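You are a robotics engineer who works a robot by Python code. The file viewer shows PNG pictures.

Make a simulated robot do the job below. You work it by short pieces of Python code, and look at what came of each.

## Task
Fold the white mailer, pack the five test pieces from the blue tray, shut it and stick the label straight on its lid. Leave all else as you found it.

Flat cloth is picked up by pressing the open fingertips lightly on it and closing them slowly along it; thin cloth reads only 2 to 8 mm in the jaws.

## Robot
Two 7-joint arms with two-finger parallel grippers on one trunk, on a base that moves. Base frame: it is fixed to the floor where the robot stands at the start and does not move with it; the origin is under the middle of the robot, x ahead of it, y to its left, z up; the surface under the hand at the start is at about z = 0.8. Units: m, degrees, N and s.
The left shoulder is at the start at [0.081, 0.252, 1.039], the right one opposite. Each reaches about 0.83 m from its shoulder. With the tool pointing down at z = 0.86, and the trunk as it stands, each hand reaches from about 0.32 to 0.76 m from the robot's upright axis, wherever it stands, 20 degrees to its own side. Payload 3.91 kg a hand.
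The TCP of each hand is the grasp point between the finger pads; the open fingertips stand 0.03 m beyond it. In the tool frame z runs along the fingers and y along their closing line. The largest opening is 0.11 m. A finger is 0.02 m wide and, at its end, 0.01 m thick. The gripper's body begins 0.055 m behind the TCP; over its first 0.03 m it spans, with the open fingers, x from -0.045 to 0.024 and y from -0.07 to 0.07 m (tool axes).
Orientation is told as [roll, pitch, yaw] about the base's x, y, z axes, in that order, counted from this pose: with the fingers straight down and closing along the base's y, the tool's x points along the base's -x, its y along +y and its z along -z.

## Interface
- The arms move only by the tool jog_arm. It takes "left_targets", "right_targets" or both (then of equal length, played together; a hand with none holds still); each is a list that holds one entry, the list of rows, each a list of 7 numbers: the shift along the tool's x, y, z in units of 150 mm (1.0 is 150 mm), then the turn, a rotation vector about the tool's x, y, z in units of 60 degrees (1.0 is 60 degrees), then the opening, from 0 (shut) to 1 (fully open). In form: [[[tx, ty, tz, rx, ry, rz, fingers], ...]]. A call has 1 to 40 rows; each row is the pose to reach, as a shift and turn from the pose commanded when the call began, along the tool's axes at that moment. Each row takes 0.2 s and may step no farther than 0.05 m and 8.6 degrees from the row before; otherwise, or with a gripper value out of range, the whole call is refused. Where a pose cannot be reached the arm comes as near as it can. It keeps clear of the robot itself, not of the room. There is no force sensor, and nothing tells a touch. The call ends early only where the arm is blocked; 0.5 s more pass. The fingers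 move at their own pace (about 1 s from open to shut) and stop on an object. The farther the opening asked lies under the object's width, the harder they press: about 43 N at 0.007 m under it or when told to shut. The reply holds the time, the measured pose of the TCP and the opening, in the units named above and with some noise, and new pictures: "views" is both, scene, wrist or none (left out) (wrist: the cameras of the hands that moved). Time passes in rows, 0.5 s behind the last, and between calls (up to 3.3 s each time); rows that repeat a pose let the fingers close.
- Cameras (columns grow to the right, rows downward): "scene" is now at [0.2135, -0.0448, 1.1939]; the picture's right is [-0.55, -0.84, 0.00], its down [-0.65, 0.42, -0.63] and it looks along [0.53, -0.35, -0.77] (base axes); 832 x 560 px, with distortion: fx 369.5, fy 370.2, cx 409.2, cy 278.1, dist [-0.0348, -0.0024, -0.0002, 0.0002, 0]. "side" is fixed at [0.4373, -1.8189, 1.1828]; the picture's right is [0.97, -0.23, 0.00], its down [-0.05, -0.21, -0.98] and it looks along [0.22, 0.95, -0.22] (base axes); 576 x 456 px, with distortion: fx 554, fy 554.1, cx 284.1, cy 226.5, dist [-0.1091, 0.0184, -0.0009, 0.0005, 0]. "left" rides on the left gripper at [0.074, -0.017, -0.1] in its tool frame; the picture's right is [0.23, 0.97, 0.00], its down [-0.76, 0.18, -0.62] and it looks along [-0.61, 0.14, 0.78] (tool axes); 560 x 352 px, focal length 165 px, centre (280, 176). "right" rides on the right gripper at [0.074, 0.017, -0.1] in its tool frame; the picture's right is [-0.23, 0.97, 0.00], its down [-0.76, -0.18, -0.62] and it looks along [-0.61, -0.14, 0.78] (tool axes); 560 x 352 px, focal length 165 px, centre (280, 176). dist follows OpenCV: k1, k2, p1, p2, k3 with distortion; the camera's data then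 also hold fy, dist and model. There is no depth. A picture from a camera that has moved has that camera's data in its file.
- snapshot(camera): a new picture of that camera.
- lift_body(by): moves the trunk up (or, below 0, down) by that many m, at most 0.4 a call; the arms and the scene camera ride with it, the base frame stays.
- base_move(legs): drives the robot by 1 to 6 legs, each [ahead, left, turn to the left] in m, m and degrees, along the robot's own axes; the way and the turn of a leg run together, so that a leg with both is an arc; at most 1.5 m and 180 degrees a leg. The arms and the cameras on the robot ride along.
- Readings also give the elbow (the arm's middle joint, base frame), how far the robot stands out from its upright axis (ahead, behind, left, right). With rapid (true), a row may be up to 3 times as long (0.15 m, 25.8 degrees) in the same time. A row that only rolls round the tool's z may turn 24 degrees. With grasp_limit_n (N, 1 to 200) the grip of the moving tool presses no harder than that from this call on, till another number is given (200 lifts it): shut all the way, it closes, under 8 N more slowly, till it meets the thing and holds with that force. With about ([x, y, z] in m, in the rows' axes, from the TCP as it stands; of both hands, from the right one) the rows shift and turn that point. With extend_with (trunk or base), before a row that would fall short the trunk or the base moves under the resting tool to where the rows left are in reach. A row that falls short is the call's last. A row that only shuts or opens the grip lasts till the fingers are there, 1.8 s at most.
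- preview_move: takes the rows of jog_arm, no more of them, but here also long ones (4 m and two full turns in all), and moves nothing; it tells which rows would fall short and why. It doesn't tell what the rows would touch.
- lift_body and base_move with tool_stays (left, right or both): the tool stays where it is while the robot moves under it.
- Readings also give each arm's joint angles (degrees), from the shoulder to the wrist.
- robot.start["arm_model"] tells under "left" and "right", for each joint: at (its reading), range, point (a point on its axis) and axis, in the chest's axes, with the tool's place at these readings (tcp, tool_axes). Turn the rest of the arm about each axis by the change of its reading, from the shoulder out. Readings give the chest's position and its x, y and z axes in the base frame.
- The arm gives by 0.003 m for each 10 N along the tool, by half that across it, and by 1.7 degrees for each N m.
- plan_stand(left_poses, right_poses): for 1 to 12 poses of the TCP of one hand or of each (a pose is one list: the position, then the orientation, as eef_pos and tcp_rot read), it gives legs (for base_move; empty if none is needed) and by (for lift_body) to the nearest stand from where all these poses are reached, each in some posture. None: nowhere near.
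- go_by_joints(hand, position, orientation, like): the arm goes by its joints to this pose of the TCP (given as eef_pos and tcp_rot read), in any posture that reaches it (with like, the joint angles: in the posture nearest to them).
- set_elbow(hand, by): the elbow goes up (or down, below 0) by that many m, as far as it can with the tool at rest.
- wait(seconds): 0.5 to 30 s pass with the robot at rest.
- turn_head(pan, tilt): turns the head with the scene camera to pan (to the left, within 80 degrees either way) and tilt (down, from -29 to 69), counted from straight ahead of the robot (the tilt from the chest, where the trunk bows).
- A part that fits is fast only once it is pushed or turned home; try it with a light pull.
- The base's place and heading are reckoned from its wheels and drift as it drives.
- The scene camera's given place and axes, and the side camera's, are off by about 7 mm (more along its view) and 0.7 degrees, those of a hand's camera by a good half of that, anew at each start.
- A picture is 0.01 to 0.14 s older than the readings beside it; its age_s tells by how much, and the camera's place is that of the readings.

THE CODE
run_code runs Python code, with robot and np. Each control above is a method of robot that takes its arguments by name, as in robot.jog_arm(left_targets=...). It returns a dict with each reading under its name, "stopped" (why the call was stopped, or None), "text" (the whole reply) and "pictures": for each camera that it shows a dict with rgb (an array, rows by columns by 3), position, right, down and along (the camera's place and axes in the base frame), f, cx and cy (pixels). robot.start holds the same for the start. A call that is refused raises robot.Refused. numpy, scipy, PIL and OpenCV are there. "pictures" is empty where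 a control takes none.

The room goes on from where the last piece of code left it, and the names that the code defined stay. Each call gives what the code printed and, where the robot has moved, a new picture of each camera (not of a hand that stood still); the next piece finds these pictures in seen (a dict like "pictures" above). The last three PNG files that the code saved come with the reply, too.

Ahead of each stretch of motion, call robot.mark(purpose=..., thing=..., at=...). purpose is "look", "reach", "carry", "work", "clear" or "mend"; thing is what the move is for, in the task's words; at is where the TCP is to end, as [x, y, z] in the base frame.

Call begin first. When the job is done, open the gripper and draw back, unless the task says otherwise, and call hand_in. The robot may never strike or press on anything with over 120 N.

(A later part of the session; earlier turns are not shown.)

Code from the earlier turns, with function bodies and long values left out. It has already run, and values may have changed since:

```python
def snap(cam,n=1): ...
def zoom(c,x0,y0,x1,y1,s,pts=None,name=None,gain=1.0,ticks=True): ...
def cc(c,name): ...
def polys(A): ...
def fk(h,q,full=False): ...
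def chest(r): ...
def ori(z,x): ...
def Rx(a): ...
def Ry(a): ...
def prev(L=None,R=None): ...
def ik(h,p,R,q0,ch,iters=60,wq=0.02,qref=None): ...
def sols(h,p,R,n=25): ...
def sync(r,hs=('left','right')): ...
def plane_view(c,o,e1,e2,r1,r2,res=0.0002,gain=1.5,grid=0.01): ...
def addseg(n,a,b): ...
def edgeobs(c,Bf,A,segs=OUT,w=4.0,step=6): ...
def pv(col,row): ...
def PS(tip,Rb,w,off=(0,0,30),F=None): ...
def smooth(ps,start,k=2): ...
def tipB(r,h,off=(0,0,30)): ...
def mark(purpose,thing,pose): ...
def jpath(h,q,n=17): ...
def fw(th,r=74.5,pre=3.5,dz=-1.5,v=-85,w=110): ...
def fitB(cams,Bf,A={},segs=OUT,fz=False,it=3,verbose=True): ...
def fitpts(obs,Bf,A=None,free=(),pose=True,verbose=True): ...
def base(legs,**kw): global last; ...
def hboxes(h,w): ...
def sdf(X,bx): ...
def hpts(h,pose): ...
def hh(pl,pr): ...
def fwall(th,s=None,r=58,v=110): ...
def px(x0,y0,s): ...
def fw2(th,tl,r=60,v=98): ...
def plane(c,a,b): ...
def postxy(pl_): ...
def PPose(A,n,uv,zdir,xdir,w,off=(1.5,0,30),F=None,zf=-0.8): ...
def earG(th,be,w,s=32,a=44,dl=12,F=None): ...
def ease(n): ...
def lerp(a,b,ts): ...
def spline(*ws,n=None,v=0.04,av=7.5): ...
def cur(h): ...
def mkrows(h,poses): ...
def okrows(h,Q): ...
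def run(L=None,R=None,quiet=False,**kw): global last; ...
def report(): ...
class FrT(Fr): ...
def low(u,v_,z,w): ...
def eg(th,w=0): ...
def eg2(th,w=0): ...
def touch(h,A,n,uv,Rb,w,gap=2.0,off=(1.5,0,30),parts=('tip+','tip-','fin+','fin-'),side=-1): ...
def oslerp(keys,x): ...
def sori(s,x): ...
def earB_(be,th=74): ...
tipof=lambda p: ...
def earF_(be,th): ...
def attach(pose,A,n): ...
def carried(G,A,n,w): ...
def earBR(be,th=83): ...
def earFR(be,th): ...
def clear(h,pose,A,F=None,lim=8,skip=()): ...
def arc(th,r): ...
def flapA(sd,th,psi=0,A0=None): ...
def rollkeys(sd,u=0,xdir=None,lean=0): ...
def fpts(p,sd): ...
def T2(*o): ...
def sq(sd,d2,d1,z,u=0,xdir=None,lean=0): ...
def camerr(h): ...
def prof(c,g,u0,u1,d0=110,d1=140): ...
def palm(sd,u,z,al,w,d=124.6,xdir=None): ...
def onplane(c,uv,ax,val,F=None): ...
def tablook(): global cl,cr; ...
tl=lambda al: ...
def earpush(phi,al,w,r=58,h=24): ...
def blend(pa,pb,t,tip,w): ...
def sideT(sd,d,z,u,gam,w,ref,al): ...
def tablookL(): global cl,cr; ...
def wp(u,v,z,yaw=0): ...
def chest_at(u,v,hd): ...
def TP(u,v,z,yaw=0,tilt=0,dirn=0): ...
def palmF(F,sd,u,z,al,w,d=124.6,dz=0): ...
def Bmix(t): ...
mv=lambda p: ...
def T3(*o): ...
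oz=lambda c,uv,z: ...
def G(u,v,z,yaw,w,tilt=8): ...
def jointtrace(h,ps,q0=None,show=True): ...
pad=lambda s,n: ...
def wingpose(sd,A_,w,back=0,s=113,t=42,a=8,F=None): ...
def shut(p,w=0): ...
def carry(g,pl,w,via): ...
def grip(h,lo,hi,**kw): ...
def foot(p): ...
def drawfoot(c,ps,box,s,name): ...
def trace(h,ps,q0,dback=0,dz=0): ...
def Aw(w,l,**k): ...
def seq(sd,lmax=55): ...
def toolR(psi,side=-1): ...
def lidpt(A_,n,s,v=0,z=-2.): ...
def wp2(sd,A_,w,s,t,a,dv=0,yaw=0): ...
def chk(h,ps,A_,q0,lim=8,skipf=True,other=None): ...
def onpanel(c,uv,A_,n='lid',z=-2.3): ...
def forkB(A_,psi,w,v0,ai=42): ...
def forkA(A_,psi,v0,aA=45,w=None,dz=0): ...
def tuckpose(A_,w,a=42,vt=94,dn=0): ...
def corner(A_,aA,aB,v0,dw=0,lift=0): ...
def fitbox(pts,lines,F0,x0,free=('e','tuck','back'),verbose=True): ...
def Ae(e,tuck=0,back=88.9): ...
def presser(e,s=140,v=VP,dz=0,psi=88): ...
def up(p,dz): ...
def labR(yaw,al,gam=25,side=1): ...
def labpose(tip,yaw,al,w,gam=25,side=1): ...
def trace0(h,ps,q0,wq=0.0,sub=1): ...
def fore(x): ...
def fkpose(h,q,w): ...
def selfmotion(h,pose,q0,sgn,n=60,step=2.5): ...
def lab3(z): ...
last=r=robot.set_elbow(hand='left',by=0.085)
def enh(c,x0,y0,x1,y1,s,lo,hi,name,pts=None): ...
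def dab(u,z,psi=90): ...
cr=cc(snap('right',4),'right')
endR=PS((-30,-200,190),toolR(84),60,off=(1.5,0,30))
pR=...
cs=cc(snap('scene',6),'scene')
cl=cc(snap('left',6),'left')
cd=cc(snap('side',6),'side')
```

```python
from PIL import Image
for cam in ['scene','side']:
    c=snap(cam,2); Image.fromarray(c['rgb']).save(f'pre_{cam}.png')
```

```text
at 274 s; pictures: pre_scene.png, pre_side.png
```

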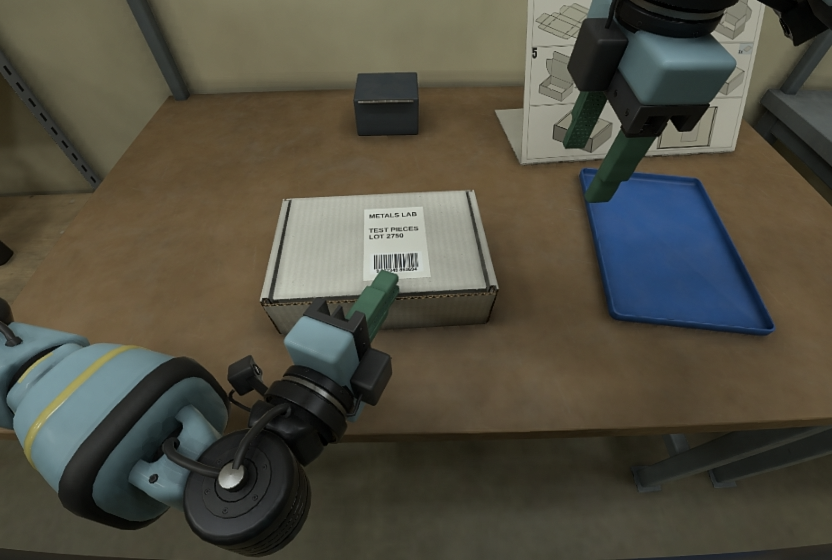

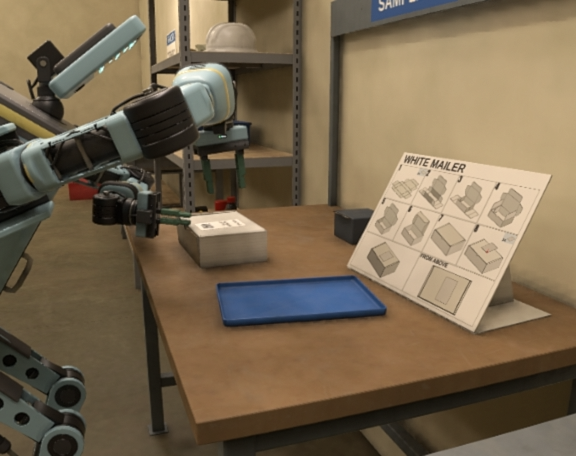

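```python
hd=np.radians(last['robot x, y, heading'][2]); d=-0.13*np.array([np.cos(hd),np.sin(hd),0])
tgt=np.array(last['left_eef_pos'])+d
robot.mark(purpose='clear',thing='white mailer',at=[round(float(a),4) for a in tgt])
r=base([[-0.13,0,0]])
print(r['left_eef_pos'],r['right_eef_pos'],r['stopped'])
if r['stopped'] is None:
    last=r=robot.jog_arm(left_targets=[[[0,0,0,0,0,0,0.55]]])
    print(r['text'])
```

```text
None [-0.0545 -0.5444  6.2   ] []
[0.3645, -0.4621, 0.898] [0.4616, -0.6489, 1.0225] None
t: 276.0
left_eef_pos: [0.3644, -0.462, 0.8979]
left_tcp_rot: [84.5, -3.1, -107.6]
left_width: 0.0609
left_joint angles: [100.0, 32.5, -103.3, 142.7, -26.4, -88.5, 2.4]
left_elbow: [0.2462, -0.1036, 0.9271]
right_eef_pos: [0.4617, -0.6488, 1.0222]
right_tcp_rot: [-6.4, 0.4, 99.1]
right_width: 0.0593
right_joint angles: [143.8, 37.1, -88.9, 103.3, 103.5, -96.9, -25.9]
right_elbow: [0.3289, -0.9315, 1.1505]
left joints allow a turn about the tool's z of: [230.0, -260.0]
trunk travel left (down, up): [-0.313, 0.202]
robot x, y, heading: [-0.0549, -0.5444, 6.2]
stands out: [0.555, 0.314, 0.475, 0.493]
chest position: [0.0063, -0.5376, 1.063]
chest axes: [[0.8345, 0.0894, -0.5438], [-0.1066, 0.9943, 0.0], [0.5407, 0.0579, 0.8392]]
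head pan, tilt: [0.1, 52.0]
at 276 s; pictures: scene, right, left, side
```

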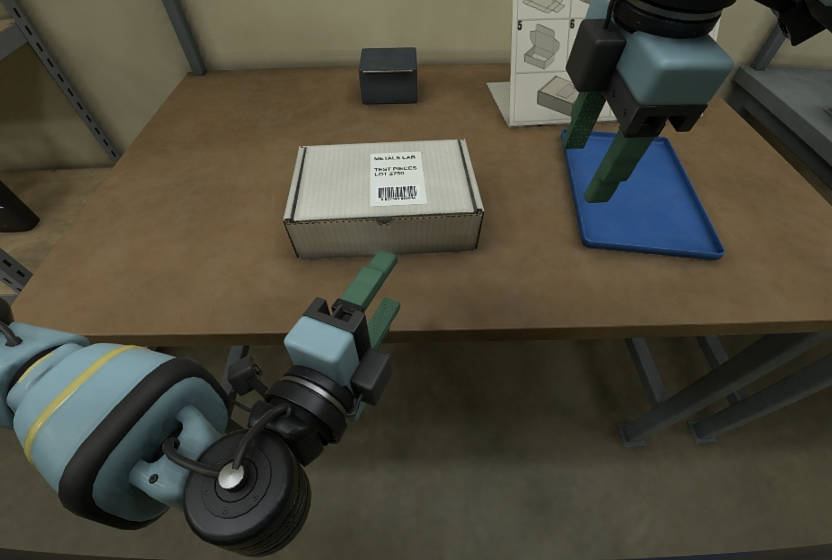

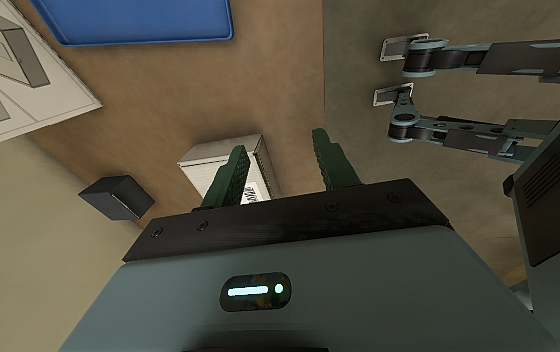

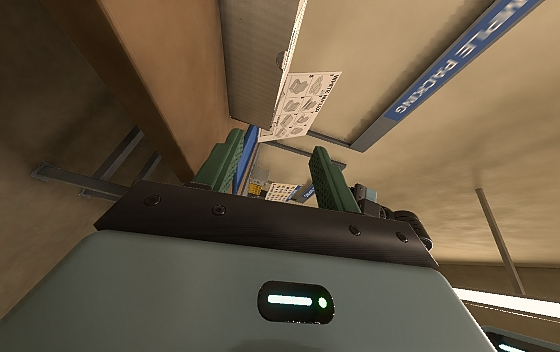

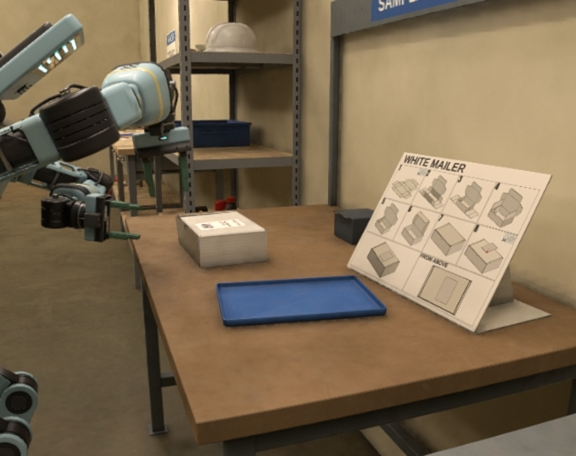

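```python
c=snap('scene',4)
Image.fromarray(c['rgb'][120:280,265:505]).resize((1200,800),Image.LANCZOS).save('fin_scene.png')
s=snap('side',4)
Image.fromarray(s['rgb'][195:280,160:290]).resize((1040,680),Image.LANCZOS).save('fin_side.png')
Image.fromarray(s['rgb'][140:340,340:560]).resize((1100,1000),Image.LANCZOS).save('fin_card.png')
```

```text
at 276 s; pictures: fin_scene.png, fin_side.png, fin_card.png
```

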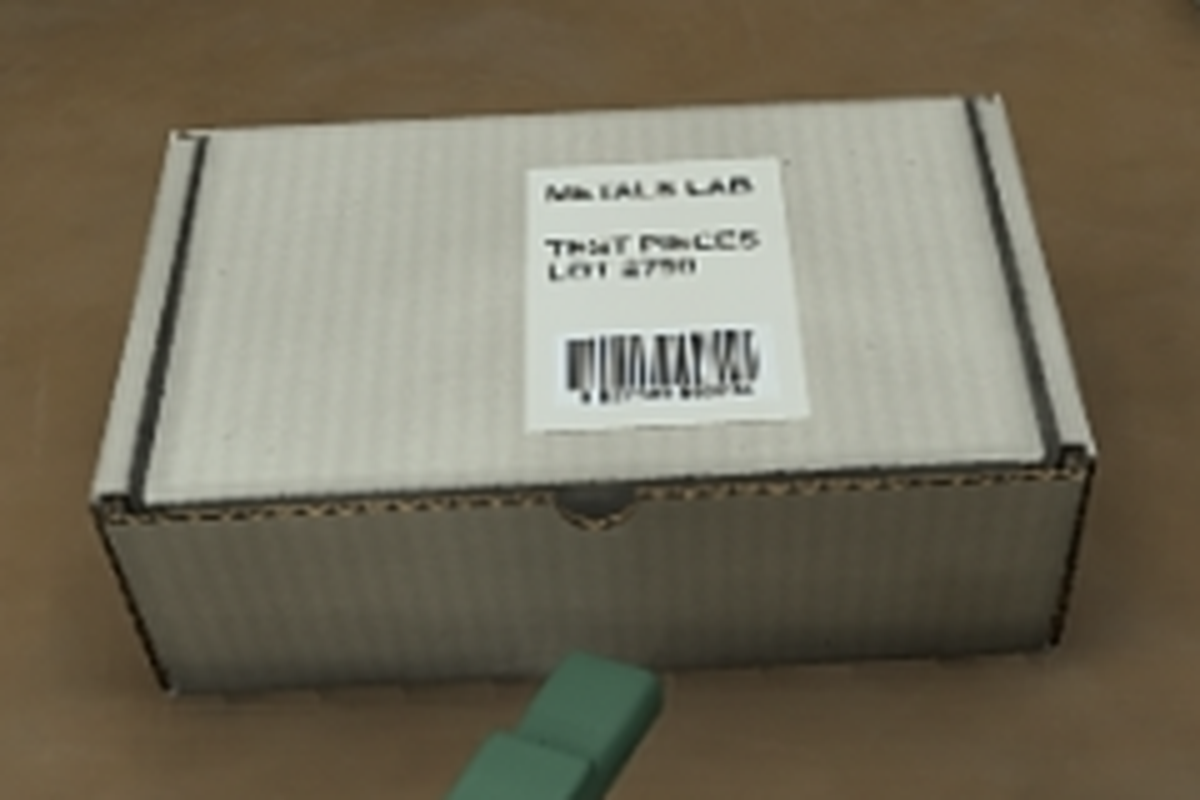

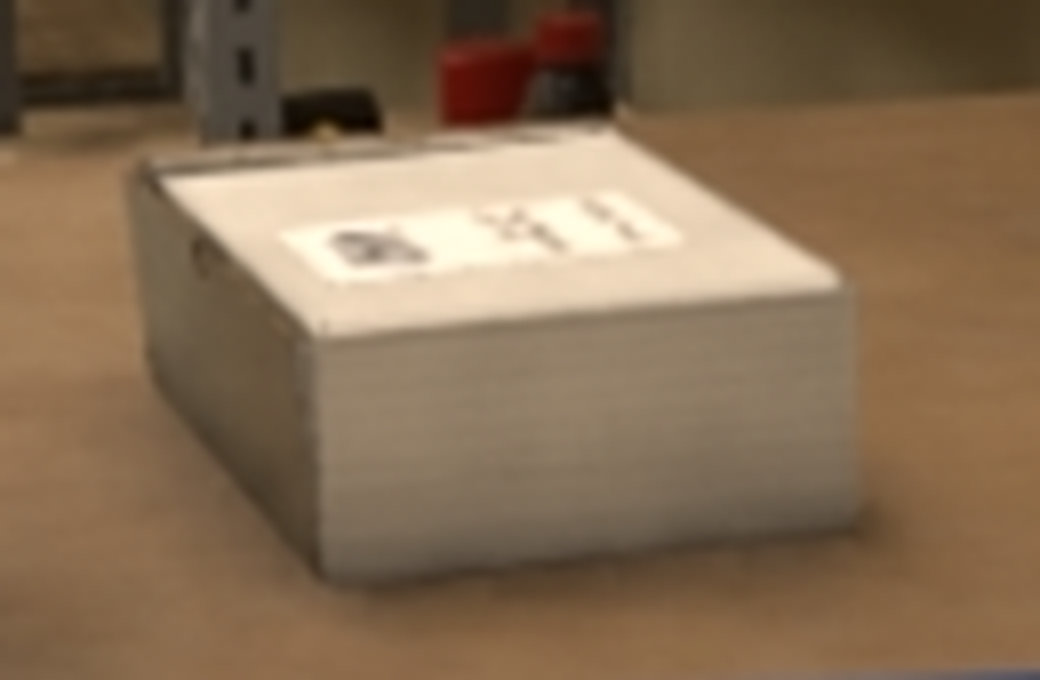

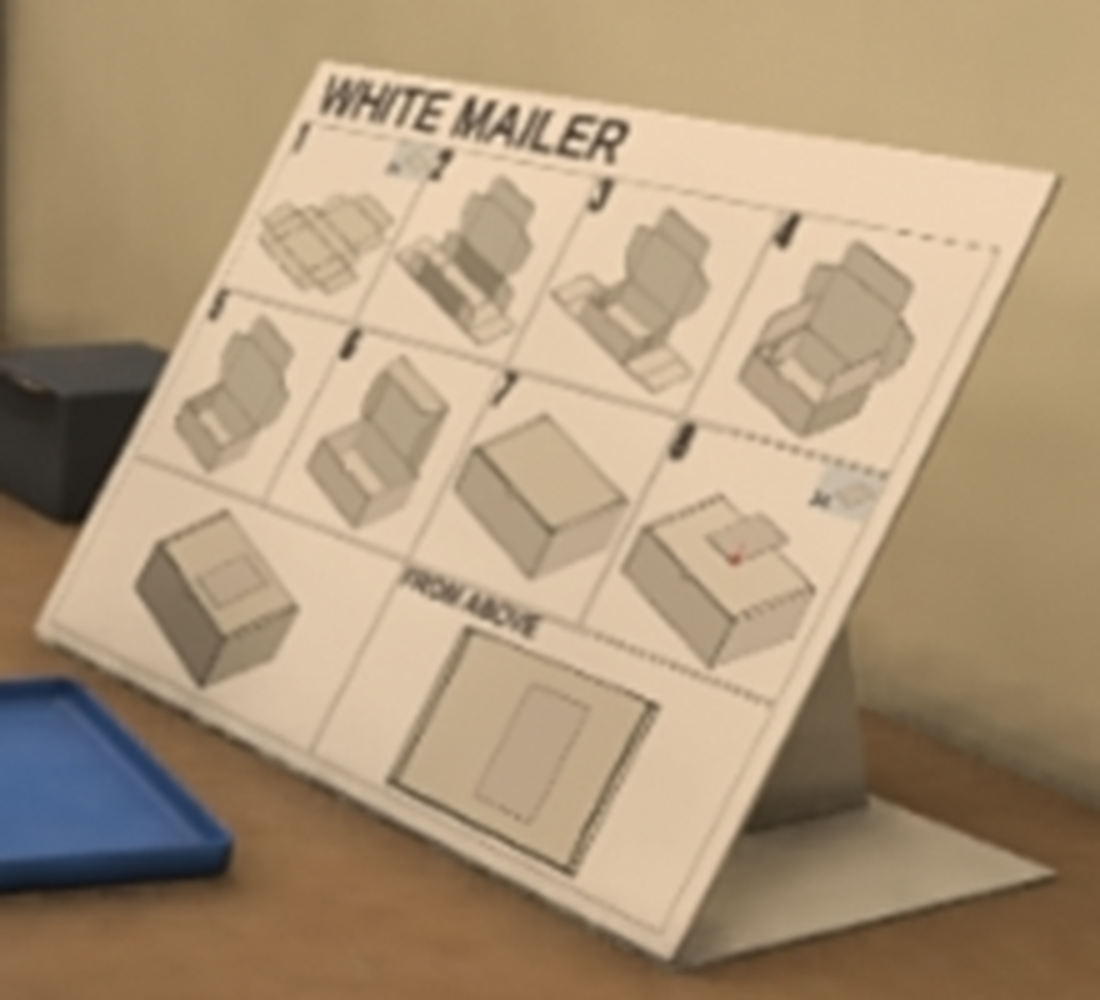

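Request:
hand_in()

```text
Handed in.
```

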